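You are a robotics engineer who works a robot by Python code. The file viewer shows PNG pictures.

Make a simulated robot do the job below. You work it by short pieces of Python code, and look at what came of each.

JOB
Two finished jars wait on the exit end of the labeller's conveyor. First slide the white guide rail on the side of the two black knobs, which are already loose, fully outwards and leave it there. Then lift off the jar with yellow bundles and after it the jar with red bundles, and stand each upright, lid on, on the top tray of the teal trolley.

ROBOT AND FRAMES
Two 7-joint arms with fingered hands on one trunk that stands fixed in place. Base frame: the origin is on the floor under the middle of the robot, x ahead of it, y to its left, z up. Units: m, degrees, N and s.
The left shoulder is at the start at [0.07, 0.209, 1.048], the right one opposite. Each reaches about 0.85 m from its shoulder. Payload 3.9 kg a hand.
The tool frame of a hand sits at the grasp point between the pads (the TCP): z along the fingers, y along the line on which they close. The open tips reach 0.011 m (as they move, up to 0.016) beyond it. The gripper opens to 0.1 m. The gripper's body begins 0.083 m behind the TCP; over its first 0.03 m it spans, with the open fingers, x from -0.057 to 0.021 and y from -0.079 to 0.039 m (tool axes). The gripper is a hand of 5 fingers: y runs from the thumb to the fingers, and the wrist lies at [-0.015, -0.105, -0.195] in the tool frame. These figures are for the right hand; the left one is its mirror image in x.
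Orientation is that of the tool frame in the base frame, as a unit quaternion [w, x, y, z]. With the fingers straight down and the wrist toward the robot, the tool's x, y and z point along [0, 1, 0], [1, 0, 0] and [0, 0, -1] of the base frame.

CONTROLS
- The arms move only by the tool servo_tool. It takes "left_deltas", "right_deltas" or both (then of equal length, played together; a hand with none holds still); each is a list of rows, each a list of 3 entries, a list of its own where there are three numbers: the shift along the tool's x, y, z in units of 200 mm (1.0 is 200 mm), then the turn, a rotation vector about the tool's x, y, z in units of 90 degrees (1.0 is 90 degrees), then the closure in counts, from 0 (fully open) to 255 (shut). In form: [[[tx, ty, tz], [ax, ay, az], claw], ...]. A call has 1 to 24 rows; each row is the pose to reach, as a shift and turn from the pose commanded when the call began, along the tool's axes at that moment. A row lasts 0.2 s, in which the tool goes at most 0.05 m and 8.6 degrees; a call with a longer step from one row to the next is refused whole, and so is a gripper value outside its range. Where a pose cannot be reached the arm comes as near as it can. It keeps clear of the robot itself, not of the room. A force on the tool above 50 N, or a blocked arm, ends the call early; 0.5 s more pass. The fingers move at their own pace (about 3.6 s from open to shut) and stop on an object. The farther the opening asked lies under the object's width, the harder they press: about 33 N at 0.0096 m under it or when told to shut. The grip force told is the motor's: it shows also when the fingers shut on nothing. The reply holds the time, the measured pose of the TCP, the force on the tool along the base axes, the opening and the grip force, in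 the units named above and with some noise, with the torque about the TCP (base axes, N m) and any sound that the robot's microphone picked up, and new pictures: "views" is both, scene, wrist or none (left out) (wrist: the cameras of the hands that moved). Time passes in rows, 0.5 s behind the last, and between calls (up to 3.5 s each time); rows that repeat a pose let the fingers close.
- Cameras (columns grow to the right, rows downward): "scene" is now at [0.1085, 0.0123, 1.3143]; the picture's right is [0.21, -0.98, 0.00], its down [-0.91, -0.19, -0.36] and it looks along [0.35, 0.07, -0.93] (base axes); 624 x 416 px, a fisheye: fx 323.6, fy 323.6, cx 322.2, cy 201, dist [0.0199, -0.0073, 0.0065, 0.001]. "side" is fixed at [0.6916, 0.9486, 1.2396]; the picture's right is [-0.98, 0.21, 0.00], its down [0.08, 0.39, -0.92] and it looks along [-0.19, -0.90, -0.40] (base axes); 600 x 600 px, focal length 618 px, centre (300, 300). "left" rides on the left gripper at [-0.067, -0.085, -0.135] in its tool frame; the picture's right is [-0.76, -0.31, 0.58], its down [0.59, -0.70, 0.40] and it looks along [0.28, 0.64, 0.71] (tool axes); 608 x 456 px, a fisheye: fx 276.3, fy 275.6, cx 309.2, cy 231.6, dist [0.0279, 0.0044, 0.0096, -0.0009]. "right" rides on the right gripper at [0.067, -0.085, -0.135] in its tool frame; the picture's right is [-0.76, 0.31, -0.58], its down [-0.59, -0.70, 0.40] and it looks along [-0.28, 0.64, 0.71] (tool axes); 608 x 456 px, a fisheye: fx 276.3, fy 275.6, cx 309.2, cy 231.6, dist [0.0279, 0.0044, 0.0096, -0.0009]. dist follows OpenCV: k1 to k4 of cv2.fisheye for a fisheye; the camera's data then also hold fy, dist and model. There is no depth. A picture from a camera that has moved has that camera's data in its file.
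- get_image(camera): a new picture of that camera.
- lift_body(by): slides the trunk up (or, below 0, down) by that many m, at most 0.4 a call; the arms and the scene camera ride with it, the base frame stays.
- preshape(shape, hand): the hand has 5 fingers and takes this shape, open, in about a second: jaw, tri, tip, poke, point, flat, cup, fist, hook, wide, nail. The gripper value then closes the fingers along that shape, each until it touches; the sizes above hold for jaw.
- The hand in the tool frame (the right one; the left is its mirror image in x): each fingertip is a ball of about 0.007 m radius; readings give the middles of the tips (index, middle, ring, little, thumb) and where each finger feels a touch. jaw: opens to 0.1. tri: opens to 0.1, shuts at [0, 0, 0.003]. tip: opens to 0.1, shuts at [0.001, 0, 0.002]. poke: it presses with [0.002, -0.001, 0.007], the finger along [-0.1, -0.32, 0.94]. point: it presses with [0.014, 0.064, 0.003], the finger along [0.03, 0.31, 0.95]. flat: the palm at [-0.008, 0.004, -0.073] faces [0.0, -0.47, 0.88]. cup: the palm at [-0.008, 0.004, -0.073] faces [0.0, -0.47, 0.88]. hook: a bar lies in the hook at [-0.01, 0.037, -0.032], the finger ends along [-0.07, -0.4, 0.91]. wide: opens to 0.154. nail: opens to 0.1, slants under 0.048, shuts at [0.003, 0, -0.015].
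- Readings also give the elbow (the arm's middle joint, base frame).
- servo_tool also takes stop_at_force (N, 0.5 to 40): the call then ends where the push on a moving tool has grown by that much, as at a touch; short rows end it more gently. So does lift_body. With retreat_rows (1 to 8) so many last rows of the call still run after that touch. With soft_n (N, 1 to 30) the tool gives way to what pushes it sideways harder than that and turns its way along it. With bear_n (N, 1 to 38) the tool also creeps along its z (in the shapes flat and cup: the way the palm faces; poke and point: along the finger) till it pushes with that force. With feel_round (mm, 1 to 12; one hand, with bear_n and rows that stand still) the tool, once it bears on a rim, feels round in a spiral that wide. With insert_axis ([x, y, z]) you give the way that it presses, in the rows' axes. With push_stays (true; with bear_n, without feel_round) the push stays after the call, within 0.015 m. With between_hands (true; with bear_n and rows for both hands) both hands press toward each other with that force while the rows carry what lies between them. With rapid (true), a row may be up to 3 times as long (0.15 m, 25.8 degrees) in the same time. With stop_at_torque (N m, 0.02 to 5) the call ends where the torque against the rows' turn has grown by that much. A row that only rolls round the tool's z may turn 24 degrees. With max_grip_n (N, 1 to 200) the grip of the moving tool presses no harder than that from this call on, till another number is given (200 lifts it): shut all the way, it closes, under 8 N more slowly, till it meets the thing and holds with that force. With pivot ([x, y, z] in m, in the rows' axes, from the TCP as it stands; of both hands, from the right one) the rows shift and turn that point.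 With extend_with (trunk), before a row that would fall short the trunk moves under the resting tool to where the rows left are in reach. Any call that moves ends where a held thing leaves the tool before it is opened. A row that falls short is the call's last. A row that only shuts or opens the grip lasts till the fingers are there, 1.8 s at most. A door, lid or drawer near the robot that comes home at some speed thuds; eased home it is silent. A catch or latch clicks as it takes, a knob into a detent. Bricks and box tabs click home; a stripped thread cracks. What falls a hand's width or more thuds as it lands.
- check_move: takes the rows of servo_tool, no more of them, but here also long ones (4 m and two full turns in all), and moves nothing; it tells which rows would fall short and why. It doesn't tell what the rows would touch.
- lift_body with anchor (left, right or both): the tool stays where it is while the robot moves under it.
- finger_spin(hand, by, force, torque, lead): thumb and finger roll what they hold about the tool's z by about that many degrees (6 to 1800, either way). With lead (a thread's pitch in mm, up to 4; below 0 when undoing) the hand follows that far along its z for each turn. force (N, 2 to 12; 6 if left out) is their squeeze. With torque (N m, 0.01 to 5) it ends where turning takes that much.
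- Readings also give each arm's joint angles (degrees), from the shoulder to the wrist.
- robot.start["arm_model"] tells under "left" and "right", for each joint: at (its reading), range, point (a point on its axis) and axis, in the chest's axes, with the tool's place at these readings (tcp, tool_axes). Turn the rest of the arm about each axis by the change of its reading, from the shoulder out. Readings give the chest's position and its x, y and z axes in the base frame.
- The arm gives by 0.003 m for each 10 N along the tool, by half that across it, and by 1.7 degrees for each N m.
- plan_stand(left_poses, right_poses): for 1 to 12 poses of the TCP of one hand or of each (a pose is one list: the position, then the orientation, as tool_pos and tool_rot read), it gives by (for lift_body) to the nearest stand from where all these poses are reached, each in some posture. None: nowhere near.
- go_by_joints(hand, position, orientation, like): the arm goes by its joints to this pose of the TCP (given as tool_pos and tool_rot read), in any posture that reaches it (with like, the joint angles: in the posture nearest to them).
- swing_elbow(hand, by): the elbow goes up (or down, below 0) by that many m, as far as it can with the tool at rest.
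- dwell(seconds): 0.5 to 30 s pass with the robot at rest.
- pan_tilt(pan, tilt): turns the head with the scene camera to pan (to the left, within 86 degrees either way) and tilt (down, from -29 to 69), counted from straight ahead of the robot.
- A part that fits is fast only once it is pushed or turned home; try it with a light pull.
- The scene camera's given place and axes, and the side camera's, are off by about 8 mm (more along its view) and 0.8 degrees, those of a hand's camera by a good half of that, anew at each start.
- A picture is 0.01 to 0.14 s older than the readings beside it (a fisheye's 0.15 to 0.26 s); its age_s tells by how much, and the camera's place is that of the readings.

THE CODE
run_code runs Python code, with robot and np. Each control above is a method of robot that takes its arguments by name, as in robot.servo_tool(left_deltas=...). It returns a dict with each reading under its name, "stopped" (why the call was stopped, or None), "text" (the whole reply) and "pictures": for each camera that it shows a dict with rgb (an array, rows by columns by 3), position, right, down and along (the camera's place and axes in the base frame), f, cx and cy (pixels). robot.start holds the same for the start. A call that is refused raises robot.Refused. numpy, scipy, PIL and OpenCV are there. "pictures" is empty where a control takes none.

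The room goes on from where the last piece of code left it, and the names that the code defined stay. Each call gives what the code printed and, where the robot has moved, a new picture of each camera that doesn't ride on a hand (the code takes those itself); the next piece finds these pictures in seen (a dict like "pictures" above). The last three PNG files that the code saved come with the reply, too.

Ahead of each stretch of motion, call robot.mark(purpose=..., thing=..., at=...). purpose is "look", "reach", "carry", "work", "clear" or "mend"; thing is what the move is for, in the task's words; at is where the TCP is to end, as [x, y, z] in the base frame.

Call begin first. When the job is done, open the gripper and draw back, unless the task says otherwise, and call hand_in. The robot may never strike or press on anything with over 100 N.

Request:
begin()

```text
The code runs in /workdir/runs/start0.
t: 0.0
left_tool_pos: [0.4371, 0.4087, 1.0705]
left_tool_rot: [0.0, 0.552, 0.834, 0.0]
left_contact_force: [0.2, 1.0, 0.0]
left_moment: [-0.02, -0.02, -0.02]
left_width: 0.0999
left_grasp_force: 0.0
left_shape: jaw
left_fingertips: [[-0.0067, 0.0549, 0.0006], [0.011, 0.0567, 0.004], [0.0278, 0.0582, 0.0005], [0.0423, 0.0535, -0.0209], [0.0001, -0.0582, 0.0026]]
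left_joint angles: [144.0, 91.1, 75.6, 116.0, -57.1, -124.6, 85.8]
left_elbow: [0.0928, 0.4968, 1.0599]
right_tool_pos: [0.5991, 0.0003, 1.079]
right_tool_rot: [0.0, 0.551, 0.835, 0.0]
right_contact_force: [0.2, -0.8, -0.1]
right_moment: [-0.01, -0.03, 0.01]
right_width: 0.0999
right_grasp_force: 0.1
right_shape: jaw
right_fingertips: [[0.0061, 0.055, 0.0001], [-0.0109, 0.0566, 0.0038], [-0.0278, 0.0567, 0.0007], [-0.0431, 0.0528, -0.0209], [-0.0009, -0.0573, 0.0036]]
right_joint angles: [157.6, 1.1, 26.8, 80.4, -1.0, -50.1, 18.4]
right_elbow: [0.205, -0.2, 1.3061]
trunk travel left (down, up): [-0.689, 0.151]
chest position: [0.0008, 0.0002, 1.0477]
chest axes: [[1.0, 0.0, 0.0], [0.0, 1.0, 0.0], [0.0, 0.0, 1.0]]
head pan, tilt: [11.9, 68.8]
at 0 s; pictures: scene, side
```

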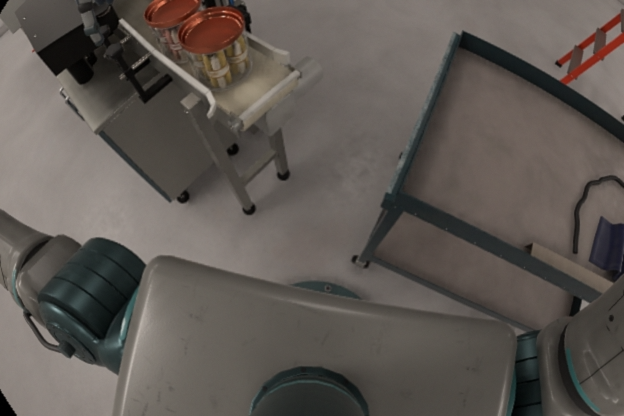

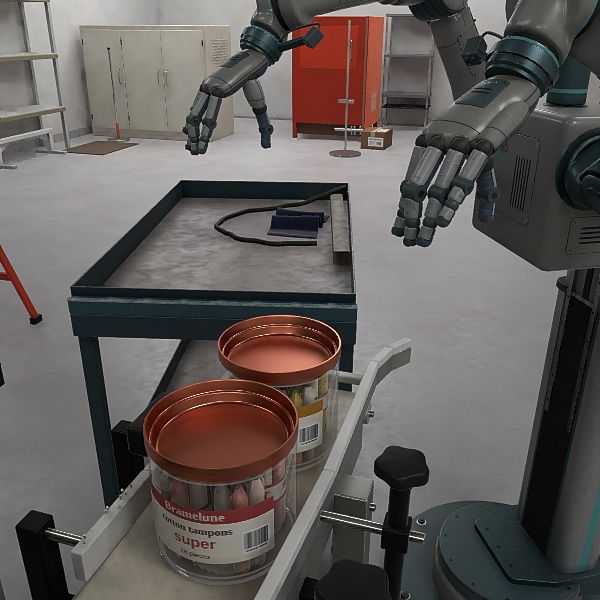

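```python
import cv2, json
from PIL import Image
print(robot.start.keys())
print(robot.start['arm_model'])
P={}
for c in ['scene','side','left','right']:
    r=robot.get_image(camera=c)
    p=r['pictures'][c]; P[c]=p
    print(c,{k:v for k,v in p.items() if k!='rgb'})
def save(p,name,s=2,crop=None):
    im=Image.fromarray(np.asarray(p['rgb']).astype(np.uint8))
    if crop: im=im.crop(crop)
    im=im.resize((int(im.width*s),int(im.height*s)),Image.LANCZOS); im.save(name)
save(P['left'],'l.png');save(P['right'],'r.png');save(P['side'],'s.png')
```

```text
dict_keys(['stopped', 'text', 't', 'left_tool_pos', 'left_tool_rot', 'left_contact_force', 'left_moment', 'left_width', 'left_grasp_force', 'left_shape', 'left_fingertips', 'left_joint angles', 'left_elbow', 'right_tool_pos', 'right_tool_rot', 'right_contact_force', 'right_moment', 'right_width', 'right_grasp_force', 'right_shape', 'right_fingertips', 'right_joint angles', 'right_elbow', 'trunk travel left (down, up)', 'chest position', 'chest axes', 'head pan, tilt', 'pictures', 'arm_model'])
{'left': {'at': [144.04, 91.06, 75.57, 115.96, -57.08, -124.6, 85.75], 'range': [[-66.0, 170.0], [-23.0, 147.0], [-147.0, 147.0], [2.0, 144.0], [-164.0, 164.0], [-164.0, 164.0], [-172.0, 172.0]], 'point': [[0.07, 0.1395, 0.0], [0.07, 0.2087, 0.0], [0.069, 0.2952, -0.0013], [0.0897, 0.4973, 0.0146], [0.1746, 0.4788, 0.085], [0.3343, 0.3822, 0.2177], [0.3648, 0.3952, 0.1738]], 'axis': [[0.0, -1.0, 0.0], [-0.8094, 0.0, 0.5873], [0.0109, -0.9998, 0.015], [0.6375, -0.0046, -0.7704], [-0.6974, 0.4216, -0.5796], [-0.8868, -0.4461, -0.1204], [-0.5541, -0.2353, 0.7985]], 'slides': [False, False, False, False, False, False, False], 'tcp': [0.4371, 0.4096, 0.0228], 'tool_axes': [[-0.3907, 0.9205, 0.0001], [0.9205, 0.3907, 0.0002], [0.0001, 0.0001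, -1.0]]}, 'right': {'at': [157.56, 1.11, 26.81, 80.44, -1.0, -50.15, 18.35], 'range': [[-66.0, 170.0], [-23.0, 147.0], [-147.0, 147.0], [2.0, 144.0], [-164.0, 164.0], [-164.0, 164.0], [-172.0, 172.0]], 'point': [[0.07, -0.1395, 0.0], [0.07, -0.2088, 0.0], [0.103, -0.2104, 0.0799], [0.2045, -0.2009, 0.2564], [0.3065, -0.1561, 0.2663], [0.5081, -0.055, 0.2263], [0.5385, -0.042, 0.1824]], 'axis': [[0.0, -1.0, 0.0], [0.9243, 0.0, -0.3817], [0.3816, -0.0194, 0.9241], [-0.4104, 0.8923, 0.1882], [0.8801, 0.4415, -0.1744], [0.7991, -0.5531, -0.2355], [0.5537, 0.2357, -0.7986]], 'slides': [False, False, False, False, False, False, False], 'tcp': [0.599, 0.0, 0.0314], 'tool_axes': [[-0.3915, 0.9202, 0.0001], [0.9202, 0.3915, 0.0], [-0.0001, 0.0001, -1.0]]}}
scene {'position': array([0.1085, 0.0123, 1.3143]), 'right': array([ 0.2055, -0.9787,  0.    ]), 'down': array([-0.9121, -0.1916, -0.3623]), 'along': array([ 0.3546,  0.0745, -0.932 ]), 'f': 323.6, 'cx': 322.2, 'cy': 201.0, 'fy': 323.6, 'dist': array([ 0.0199, -0.0073,  0.0065,  0.001 ]), 'model': 'fisheye', 'age_s': 0.198}
side {'position': array([0.6916, 0.9486, 1.2396]), 'right': array([-0.9782,  0.2074,  0.    ]), 'down': array([ 0.0834,  0.3932, -0.9157]), 'along': array([-0.19  , -0.8957, -0.4019]), 'f': 618.1, 'cx': 300.0, 'cy': 300.0, 'age_s': 0.09}
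left {'position': array([0.386 , 0.3155, 1.2042]), 'right': array([ 0.0128, -0.8171, -0.5764]), 'down': array([-0.8774,  0.2672, -0.3983]), 'along': array([ 0.4796,  0.5108, -0.7136]), 'f': 276.3, 'cx': 309.2, 'cy': 231.6, 'fy': 275.6, 'dist': array([ 0.0279,  0.0044,  0.0096, -0.0009]), 'model': 'fisheye', 'age_s': 0.182}
right {'position': array([0.4939, 0.0266, 1.2141]), 'right': array([ 0.5793, -0.5763,  0.5763]), 'down': array([-0.4169, -0.8172, -0.3982]), 'along': array([ 0.7005, -0.0095, -0.7136]), 'f': 276.3, 'cx': 309.2, 'cy': 231.6, 'fy': 275.6, 'dist': array([ 0.0279,  0.0044,  0.0096, -0.0009]), 'model': 'fisheye', 'age_s': 0.231}
at 0 s; pictures: l.png, r.png, s.png
```

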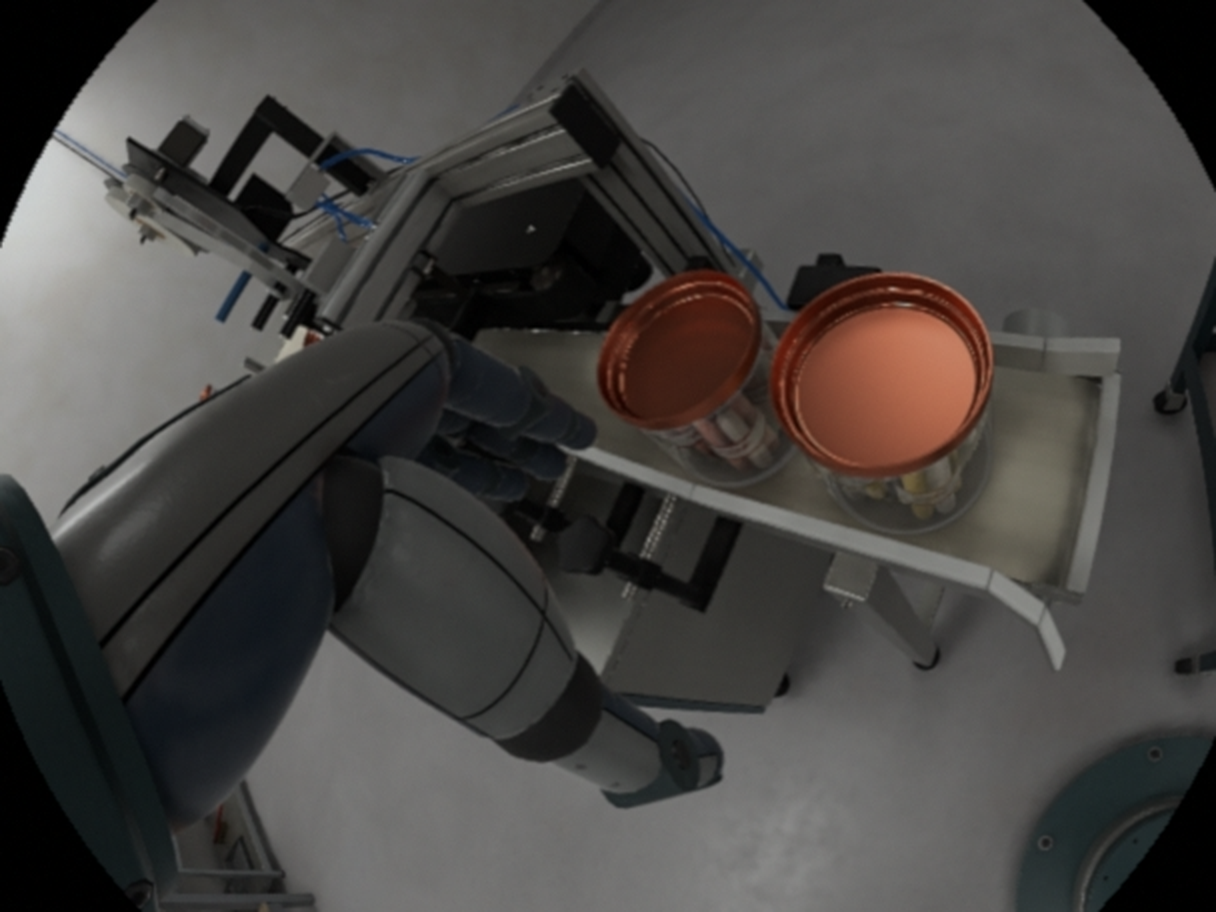

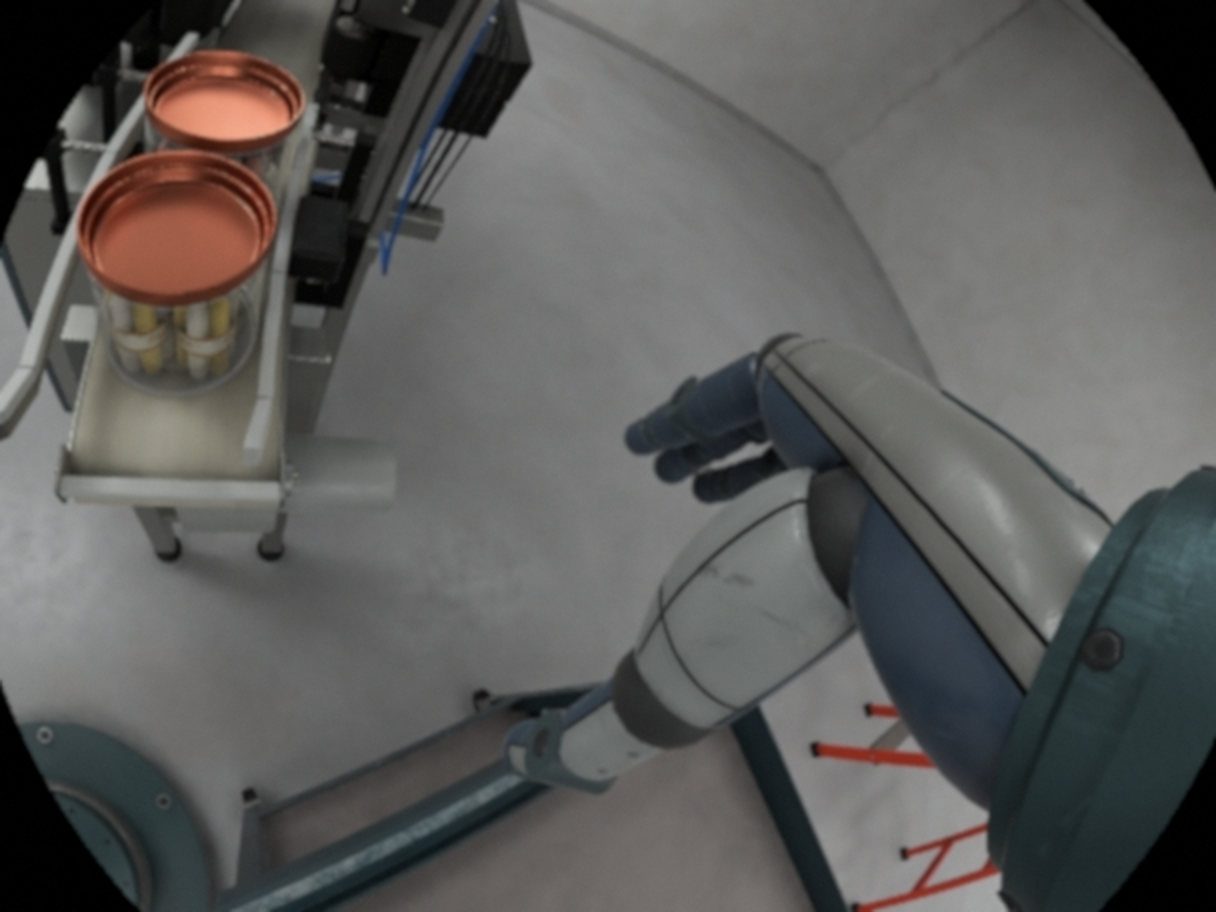

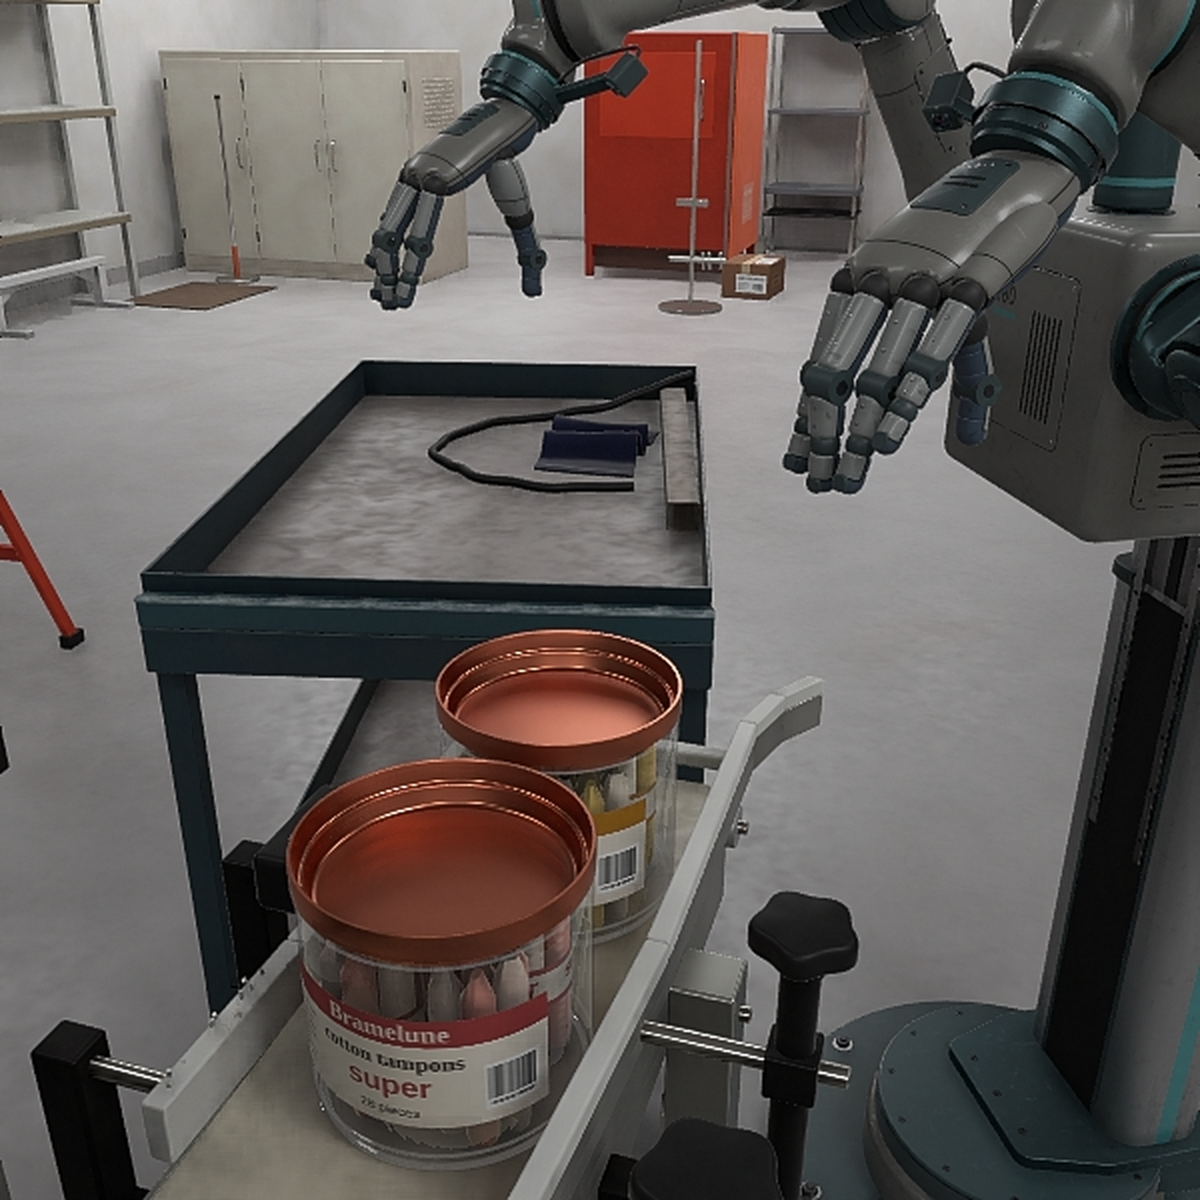

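```python
from scipy.spatial.transform import Rotation as Rot
from scipy.optimize import least_squares
def ray(p,u,v):
    x=(u-p['cx'])/p['f']; y=(v-p['cy'])/p.get('fy',p['f'])
    if p.get('model')=='fisheye':
        td=np.hypot(x,y); k=p['dist']; t=td
        for _ in range(30):
            t-= (t*(1+k[0]*t**2+k[1]*t**4+k[2]*t**6+k[3]*t**8)-td)/(1+3*k[0]*t**2+5*k[1]*t**4+7*k[2]*t**6+9*k[3]*t**8)
        d=np.array([x/max(td,1e-9)*np.sin(t),y/max(td,1e-9)*np.sin(t),np.cos(t)])
    else: d=np.array([x,y,1.]); d/=np.linalg.norm(d)
    w=d[0]*np.array(p['right'])+d[1]*np.array(p['down'])+d[2]*np.array(p['along'])
    return np.array(p['position'],float), w/np.linalg.norm(w)
def proj(p,X):
    X=np.atleast_2d(X)-np.array(p['position'])
    x=X@np.array(p['right']);y=X@np.array(p['down']);z=X@np.array(p['along'])
    if p.get('model')=='fisheye':
        r=np.hypot(x,y);t=np.arctan2(r,z);k=p['dist']
        td=t*(1+k[0]*t**2+k[1]*t**4+k[2]*t**6+k[3]*t**8)
        a=x/r*td;b=y/r*td
    else: a=x/z;b=y/z
    return np.stack([p['cx']+p['f']*a,p['cy']+p.get('fy',p['f'])*b],1)
def tri(*obs):
    A=np.zeros((3,3));b=np.zeros(3);R=[]
    for p,u,v in obs:
        o,d=ray(p,u,v);M=np.eye(3)-np.outer(d,d);A+=M;b+=M@o;R.append((o,M))
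    X=np.linalg.solve(A,b)
    return X.round(4),[round(float(np.linalg.norm(M@(X-o))),4) for o,M in R]
def onz(p,u,v,z):
    o,d=ray(p,u,v);return (o+d*(z-o[2])/d[2]).round(4)
P0=dict(P)
robot.mark(purpose='look',thing='white guide rail and jars',at=[0.4371,0.4087,1.0705])
r=robot.pan_tilt(pan=35,tilt=45)
P['scene']=robot.get_image(camera='scene')['pictures']['scene']
print({k:v for k,v in P['scene'].items() if k!='rgb'})
save(P['scene'],'sc.png',2.5);save(P0['scene'],'sc0.png',2.5)
```

```text
{'position': array([0.1227, 0.0509, 1.3455]), 'right': array([ 0.5745, -0.8185,  0.    ]), 'down': array([-0.579 , -0.4063, -0.7069]), 'along': array([ 0.5786,  0.4061, -0.7073]), 'f': 323.6, 'cx': 322.2, 'cy': 201.0, 'fy': 323.6, 'dist': array([ 0.0199, -0.0073,  0.0065,  0.001 ]), 'model': 'fisheye', 'age_s': 0.208}
at 1 s; pictures: scene, side, sc.png, sc0.png
```

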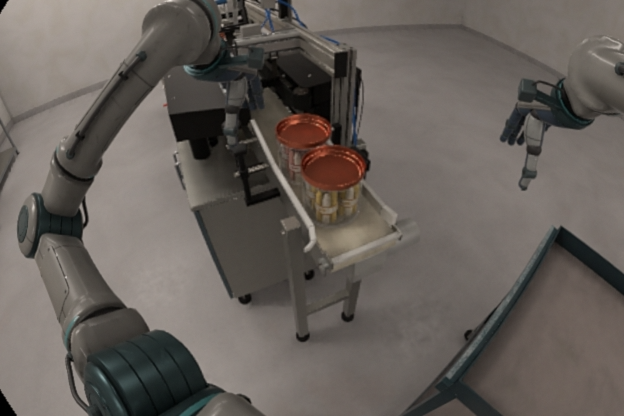

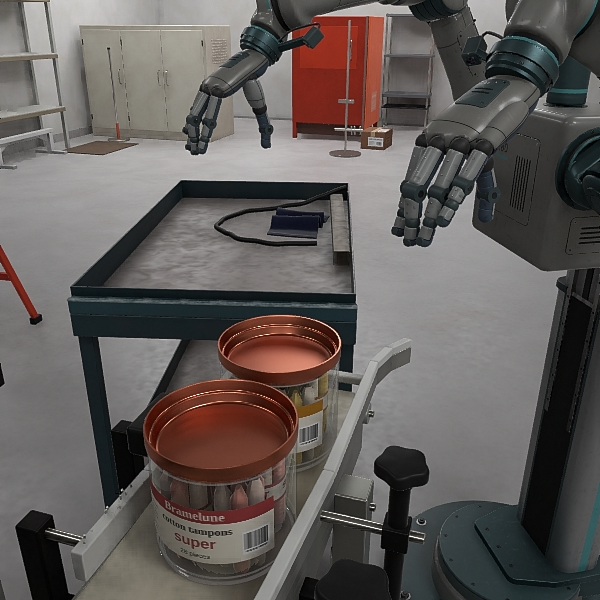

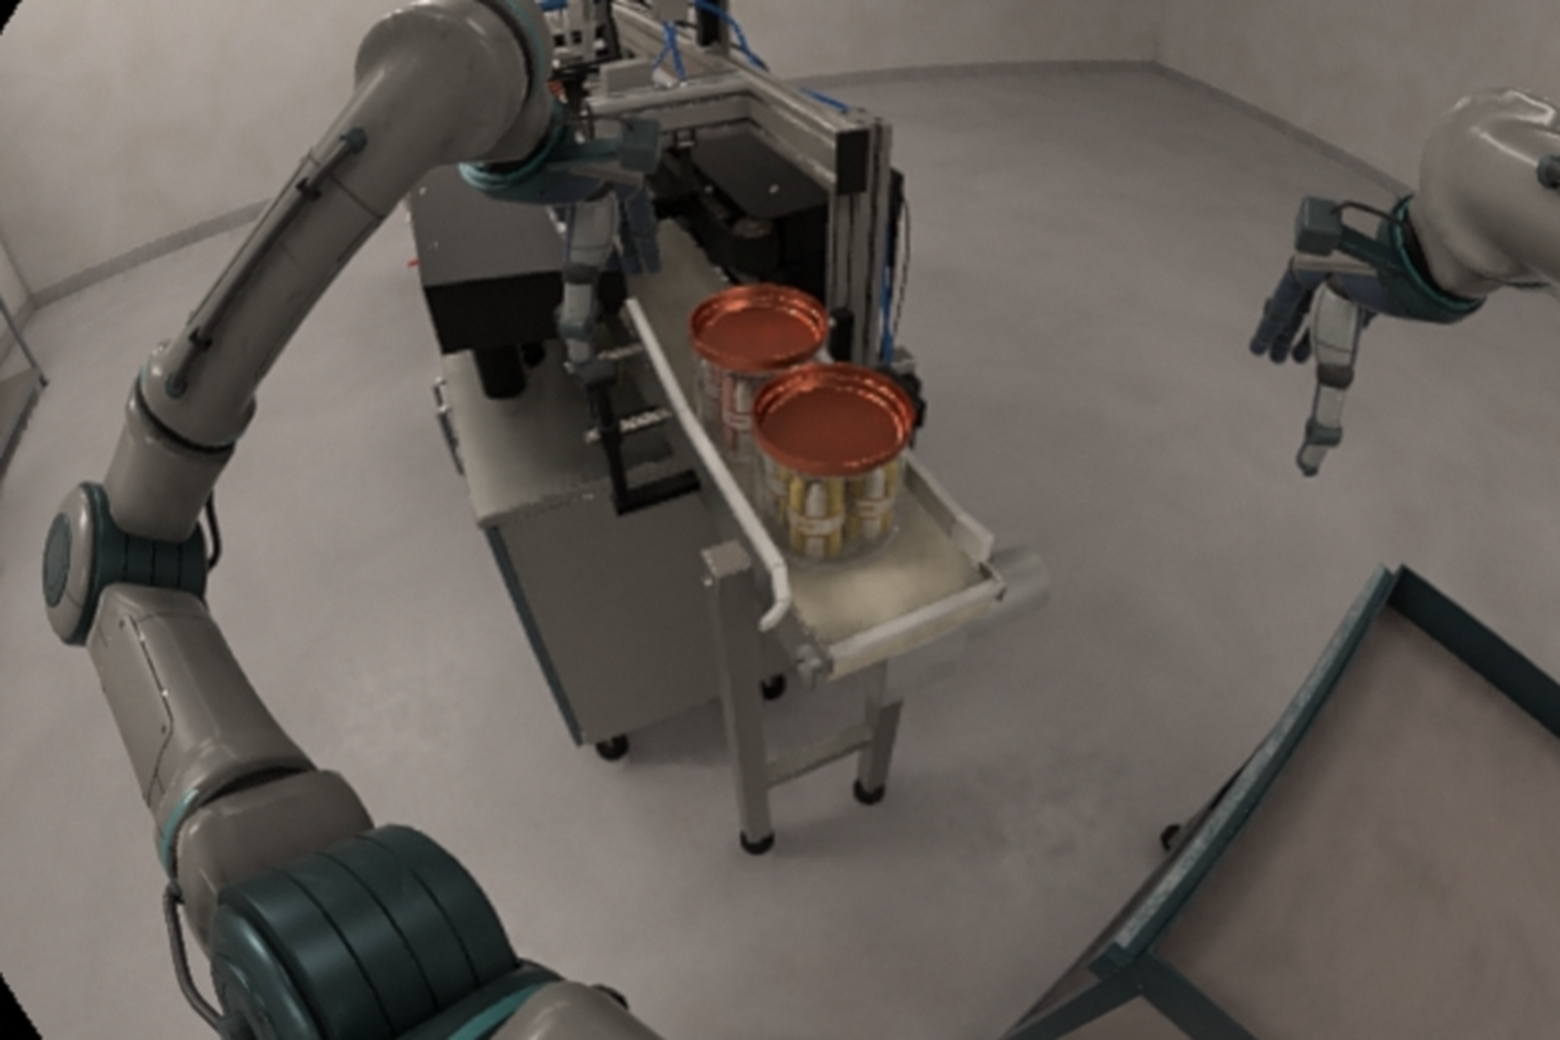

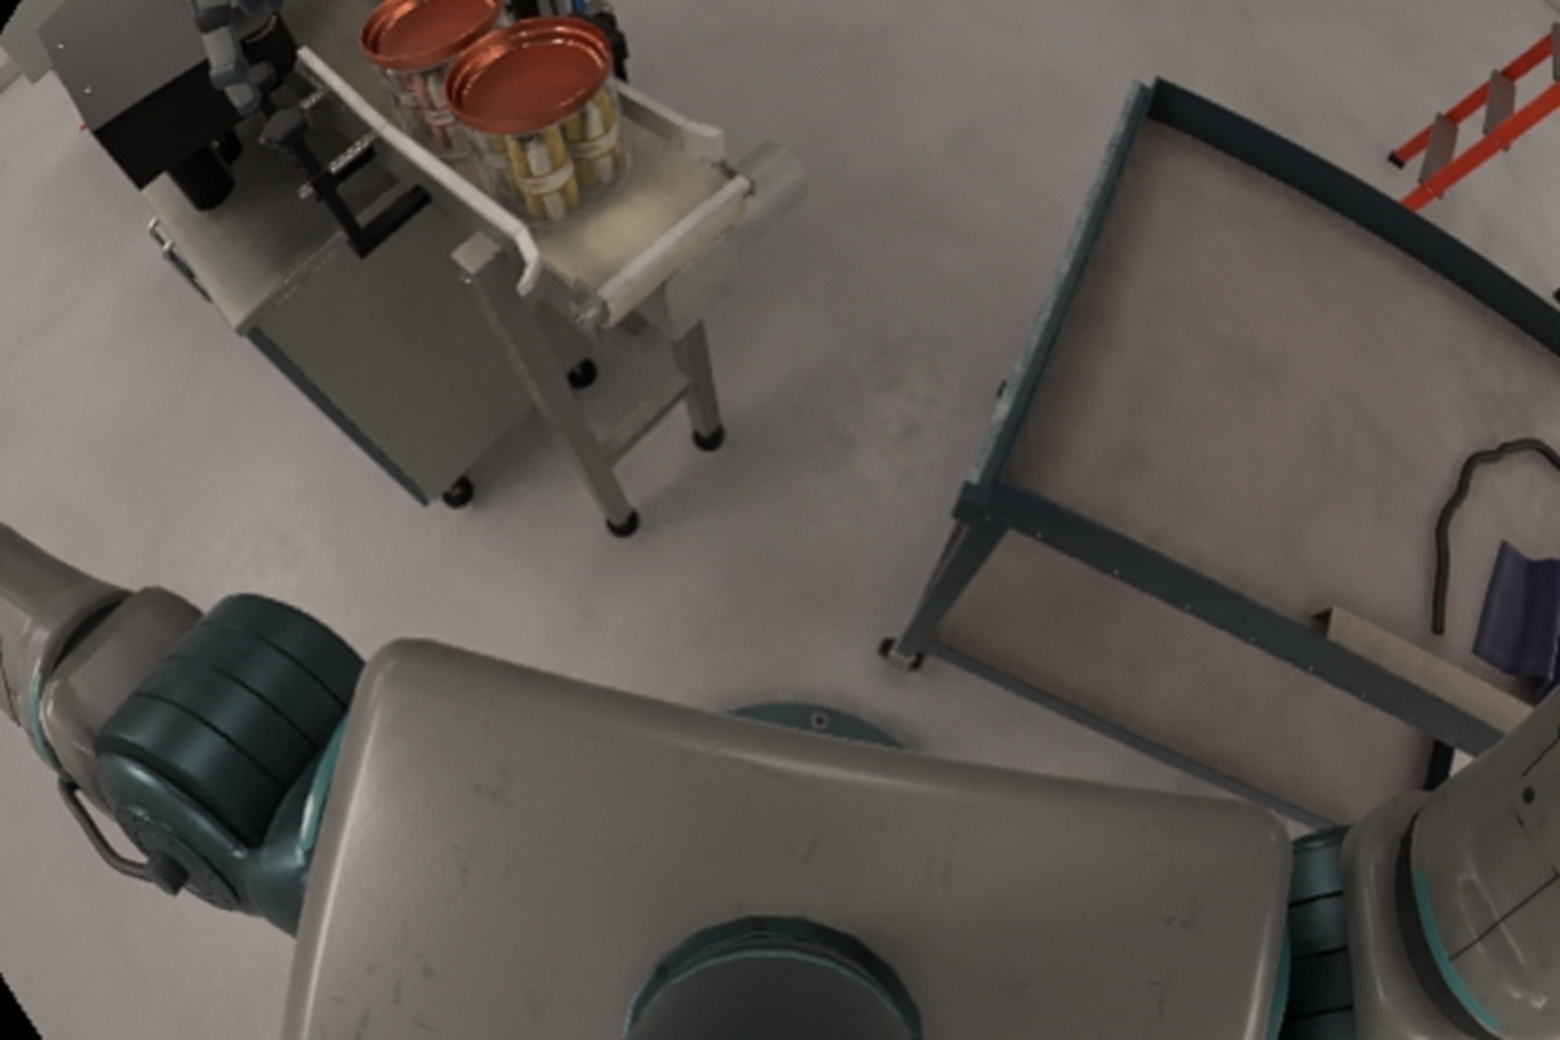

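```python
def grab(c,n=4):
    ps=[robot.get_image(camera=c)['pictures'][c] for _ in range(n)]
    p=dict(ps[-1]); p['rgb']=np.mean([np.asarray(q['rgb'],float) for q in ps],0)
    for k in ['position','right','down','along']: p[k]=np.mean([q[k] for q in ps],0)
    return p
from PIL import ImageDraw
def zoom(p,name,crop,s=5,pts=None,gam=0.8,lines=None,grid=20):
    a=(255*(np.asarray(p['rgb'],float)/255)**gam).clip(0,255).astype(np.uint8)
    im=Image.fromarray(a).crop(crop); im=im.resize((int(im.width*s),int(im.height*s)),Image.BICUBIC)
    d=ImageDraw.Draw(im)
    f=lambda u,v:((u-crop[0]+.5)*s,(v-crop[1]+.5)*s)
    if grid:
      for u in range((crop[0]//grid+1)*grid,crop[2],grid):
        d.text((f(u,0)[0]-8,0),str(u),fill=(255,255,0))
        for v in range((crop[1]//grid+1)*grid,crop[3],grid):
            x,y=f(u,v); d.line([x-2,y,x+2,y],fill=(0,255,255)); d.line([x,y-2,x,y+2],fill=(0,255,255))
      for v in range((crop[1]//grid+1)*grid,crop[3],grid): d.text((0,f(0,v)[1]-5),str(v),fill=(255,255,0))
    if pts is not None:
        for u,v in proj(p,np.array(pts)):
            x,y=f(u,v); d.ellipse([x-2,y-2,x+2,y+2],fill=(0,255,0))
    if lines is not None:
        for L in lines:
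            d.line([f(u,v) for u,v in proj(p,np.array(L))],fill=(0,255,0))
    im.save(name)
for c in ['scene','side','left','right']: P[c]=grab(c)
zoom(P['left'],'a.png',(240,110,580,350),4)
zoom(P['side'],'b.png',(120,300,450,600),4)
zoom(P['scene'],'c.png',(210,90,430,290),6)
```

```text
at 1 s; pictures: a.png, b.png, c.png
```

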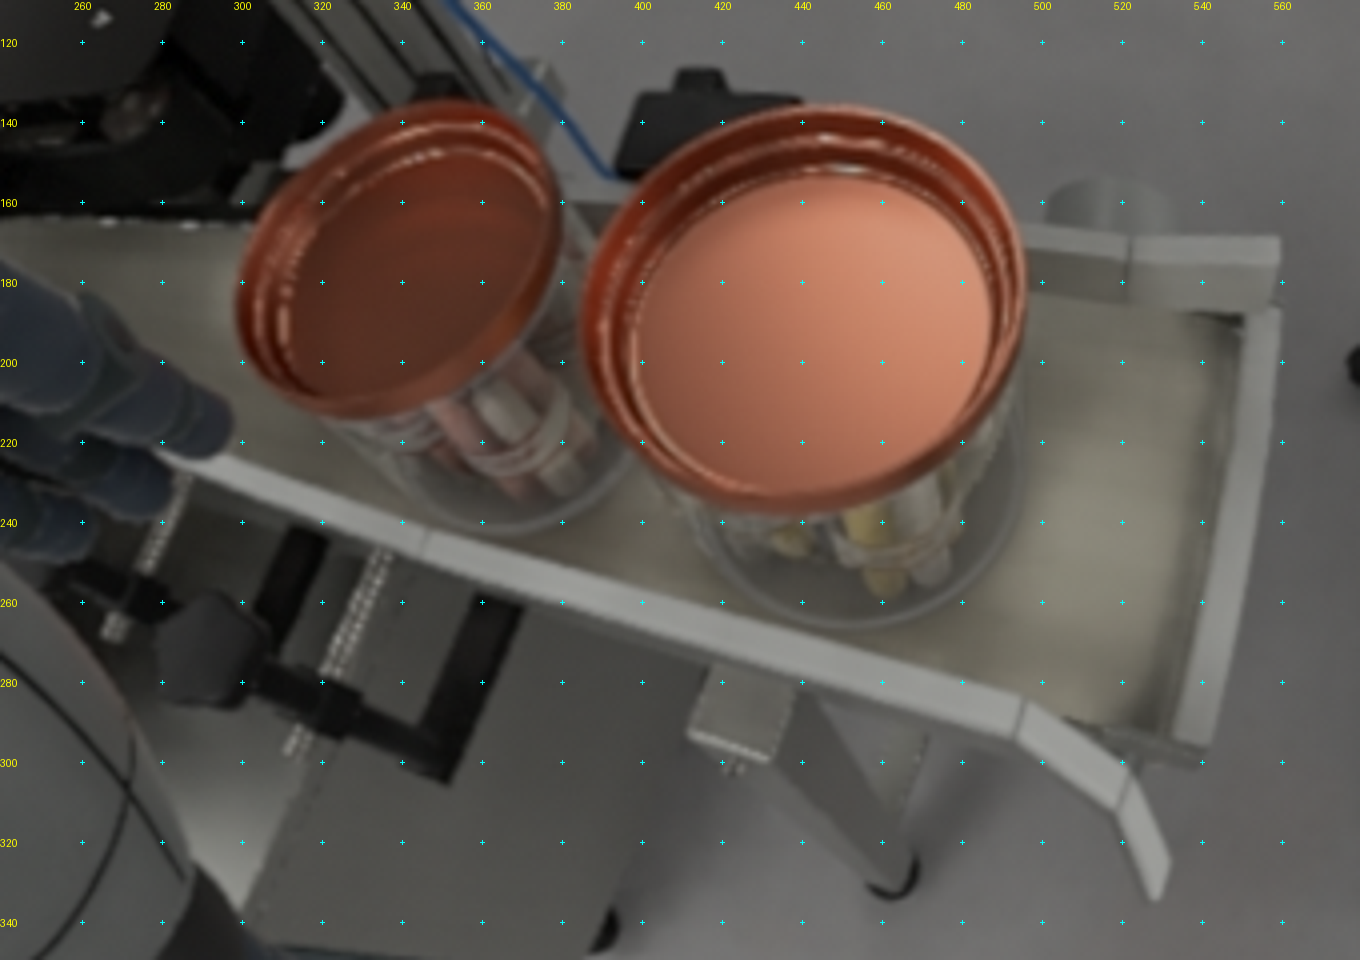

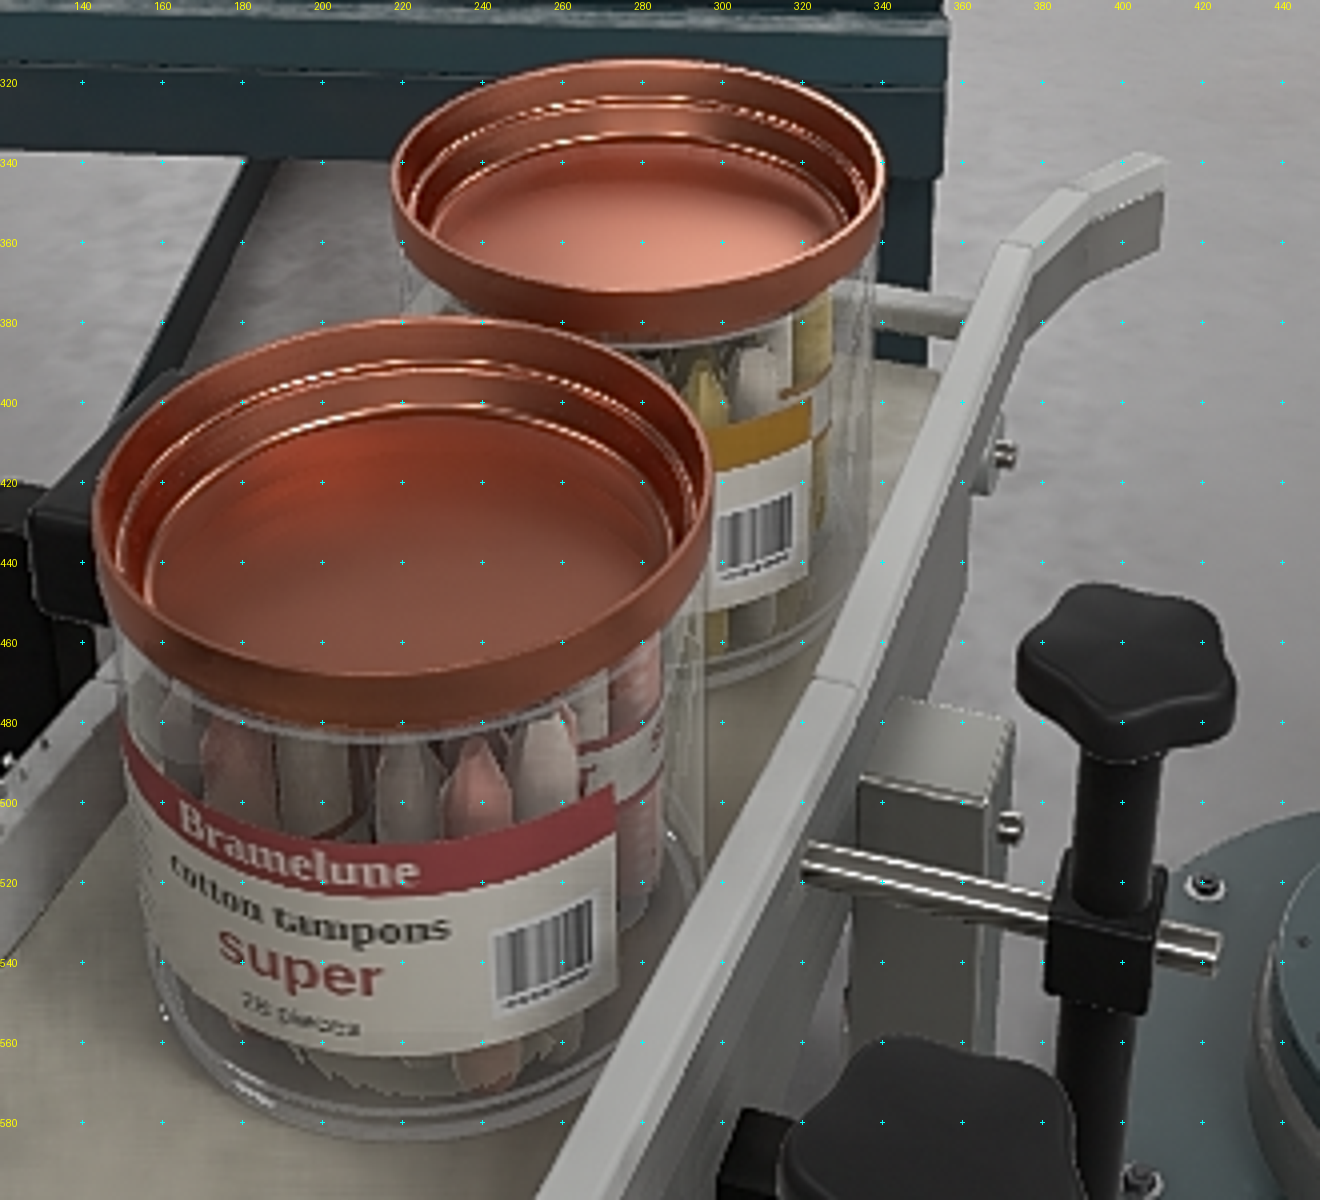

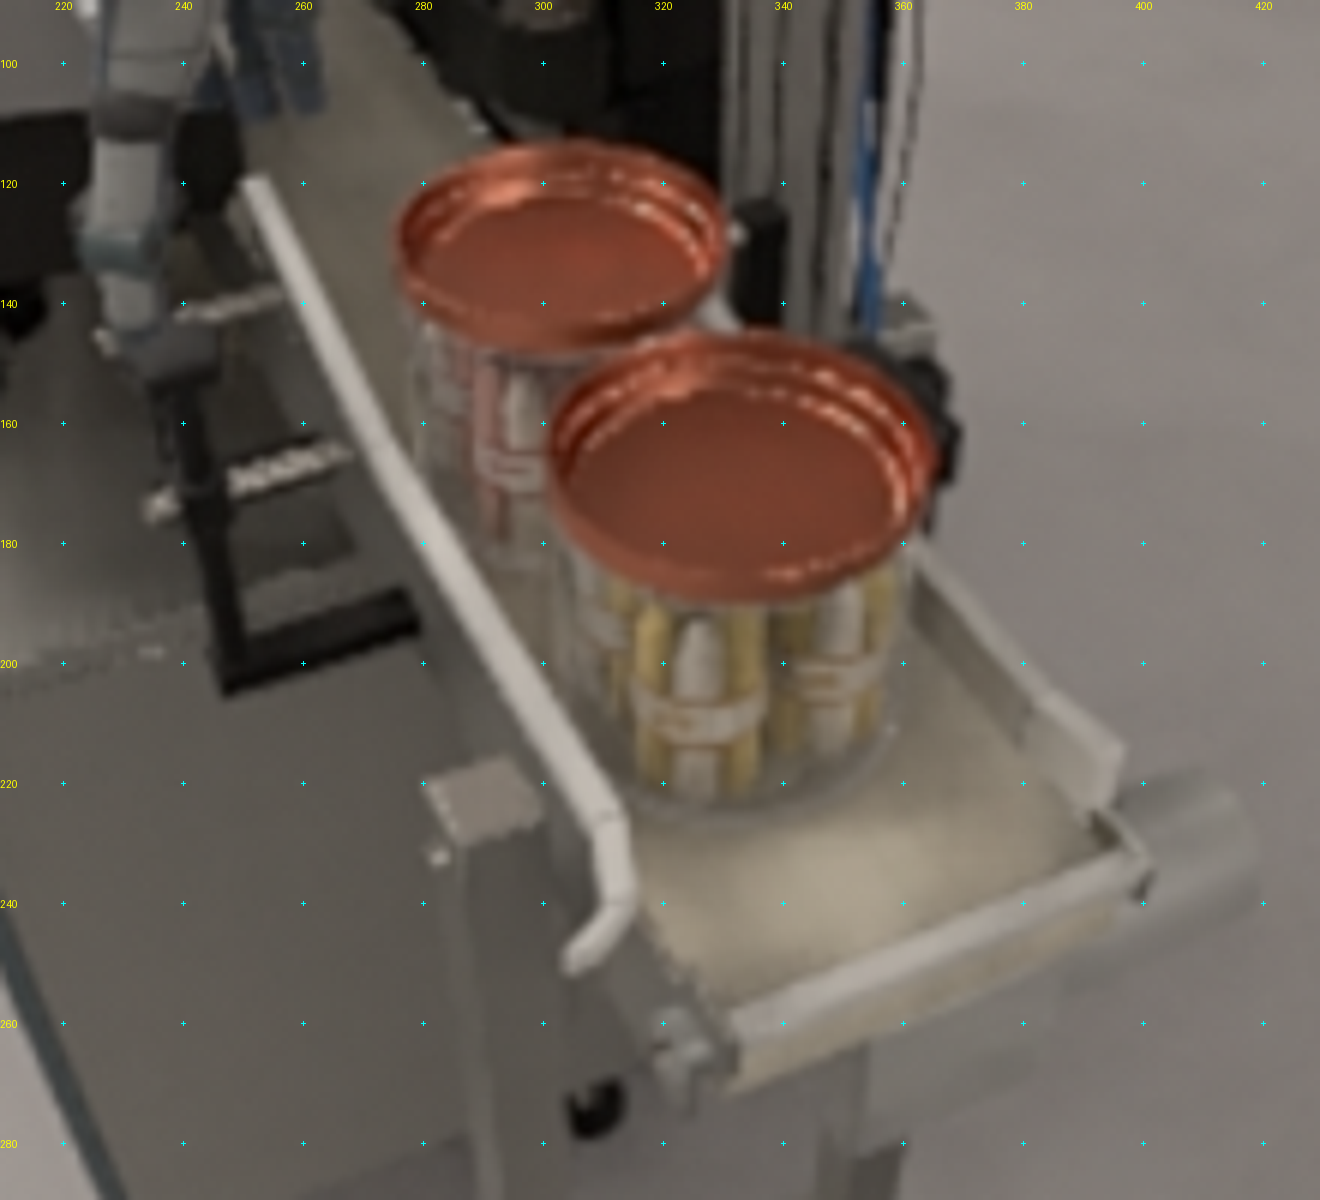

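```python
zoom(P['right'],'a.png',(0,0,220,290),4.5)
L,S,C,Rr=P['left'],P['side'],P['scene'],P['right']
print('rail seam1',tri((L,345.5,245.5),(S,328.5,470),(C,274,165)))
print('rail bend1',tri((L,494.5,289),(S,373.5,360),(C,310.7,226)))
print('rail bend2',tri((L,520.3,307.5),(S,387.5,346.5),(C,312.5,240)))
print('rail tip',tri((L,530,329.5),(S,407.5,338.5),(C,304.5,249.5)))
print('knob',tri((L,291,271),(S,401,461),(C,238,147)))
print('rod end',tri((L,313,297),(S,423,537),(C,234.5,174)))
print('rod start',tri((L,335,247),(S,320,514),(C,268,164)))
```

```text
rail seam1 (array([0.5662, 0.4962, 0.8572]), [0.007, 0.0024, 0.0093])
rail bend1 (array([0.4571, 0.3025, 0.8588]), [0.0069, 0.0029, 0.0091])
rail bend2 (array([0.4291, 0.2773, 0.8617]), [0.0064, 0.0037, 0.0093])
rail tip (array([0.4006, 0.2727, 0.8678]), [0.0077, 0.0035, 0.0107])
knob (array([0.5211, 0.5618, 0.9107]), [0.0076, 0.0034, 0.0108])
rod end (array([0.5007, 0.5734, 0.8354]), [0.0071, 0.0028, 0.0097])
rod start (array([0.5806, 0.529 , 0.8358]), [0.0077, 0.0038, 0.0115])
at 1 s; pictures: a.png
```

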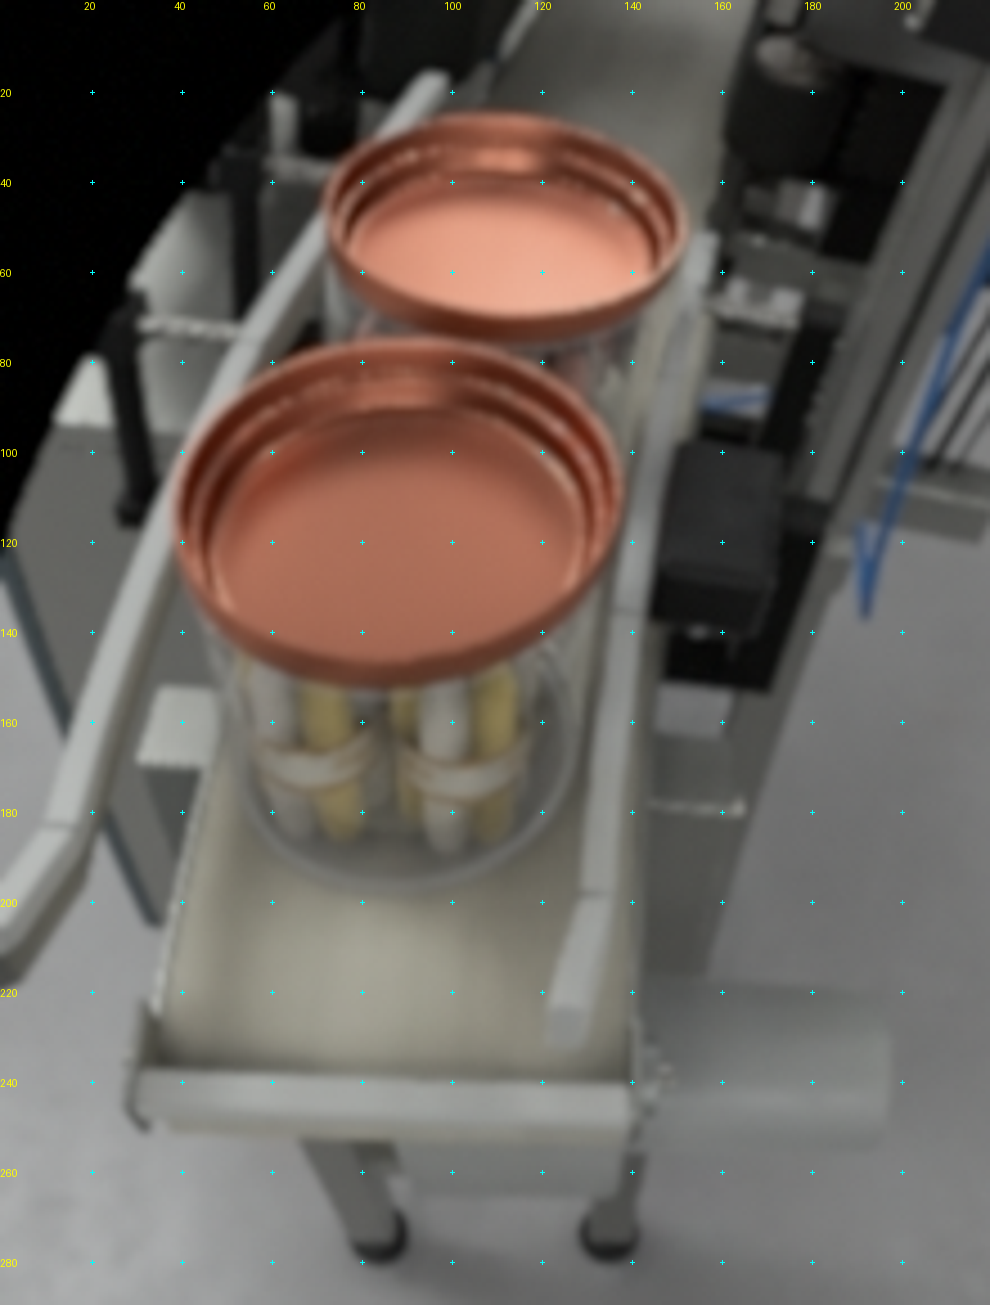

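```python
def Rq(q): return Rot.from_quat([q[1],q[2],q[3],q[0]]).as_matrix()
def qR(R): 
    q=Rot.from_matrix(R).as_quat(); return [float(q[3]),float(q[0]),float(q[1]),float(q[2])]
def tips(r,h): return np.array(r[h+'_tool_pos'])+np.array(r[h+'_fingertips'])@Rq(r[h+'_tool_rot']).T
st=robot.start
print(r.keys()); 
TL=(tips(st,'left')+tips(r,'left'))/2;TR=(tips(st,'right')+tips(r,'right'))/2
print(TL,TR)
def multi(name,items,s=8,w=60):
    ims=[]
    for p,pts,(u,v) in items:
        zoom(p,'tmp.png',(int(u-w/2),int(v-w/2),int(u-w/2)+w,int(v-w/2)+w),s,pts=pts,grid=10); ims.append(Image.open('tmp.png').copy())
    n=len(ims); cols=min(n,3); W=ims[0].width
    o=Image.new('RGB',(cols*W,((n+cols-1)//cols)*W))
    for i,im in enumerate(ims): o.paste(im,((i%cols)*W,(i//cols)*W))
    import os; os.remove('tmp.png')
    o.save(name)
multi('a.png',[(S,TL,(415,225)),(S,TL,(485,205)),(S,TR,(200,140)),(S,TR,(265,135)),(C,TL,(243,122)),(C,TR,(518,165))])
multi('b.png',[(L,TL,(275,225)),(L,TL,(340,380)),(Rr,TR,(335,228)),(Rr,TR,(275,375))])
```

```text
dict_keys(['stopped', 'text', 't', 'left_tool_pos', 'left_tool_rot', 'left_contact_force', 'left_moment', 'left_width', 'left_grasp_force', 'left_shape', 'left_fingertips', 'left_joint angles', 'left_elbow', 'right_tool_pos', 'right_tool_rot', 'right_contact_force', 'right_moment', 'right_width', 'right_grasp_force', 'right_shape', 'right_fingertips', 'right_joint angles', 'right_elbow', 'trunk travel left (down, up)', 'chest position', 'chest axes', 'head pan, tilt', 'pictures'])
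[[0.49025329 0.42398487 1.0699    ]
 [0.48499391 0.44098101 1.0665    ]
 [0.47981004 0.45703148 1.07      ]
 [0.46981783 0.46854216 1.0914    ]
 [0.38348802 0.38605038 1.0679    ]] [[ 0.64726846  0.02758986  1.0789    ]
 [ 0.6554256   0.01258916  1.0752    ]
 [ 0.6621643  -0.00290955  1.0783    ]
 [ 0.66459607 -0.0185104   1.0999    ]
 [ 0.54677174 -0.02301351  1.0754    ]]
at 1 s; pictures: a.png, b.png
```

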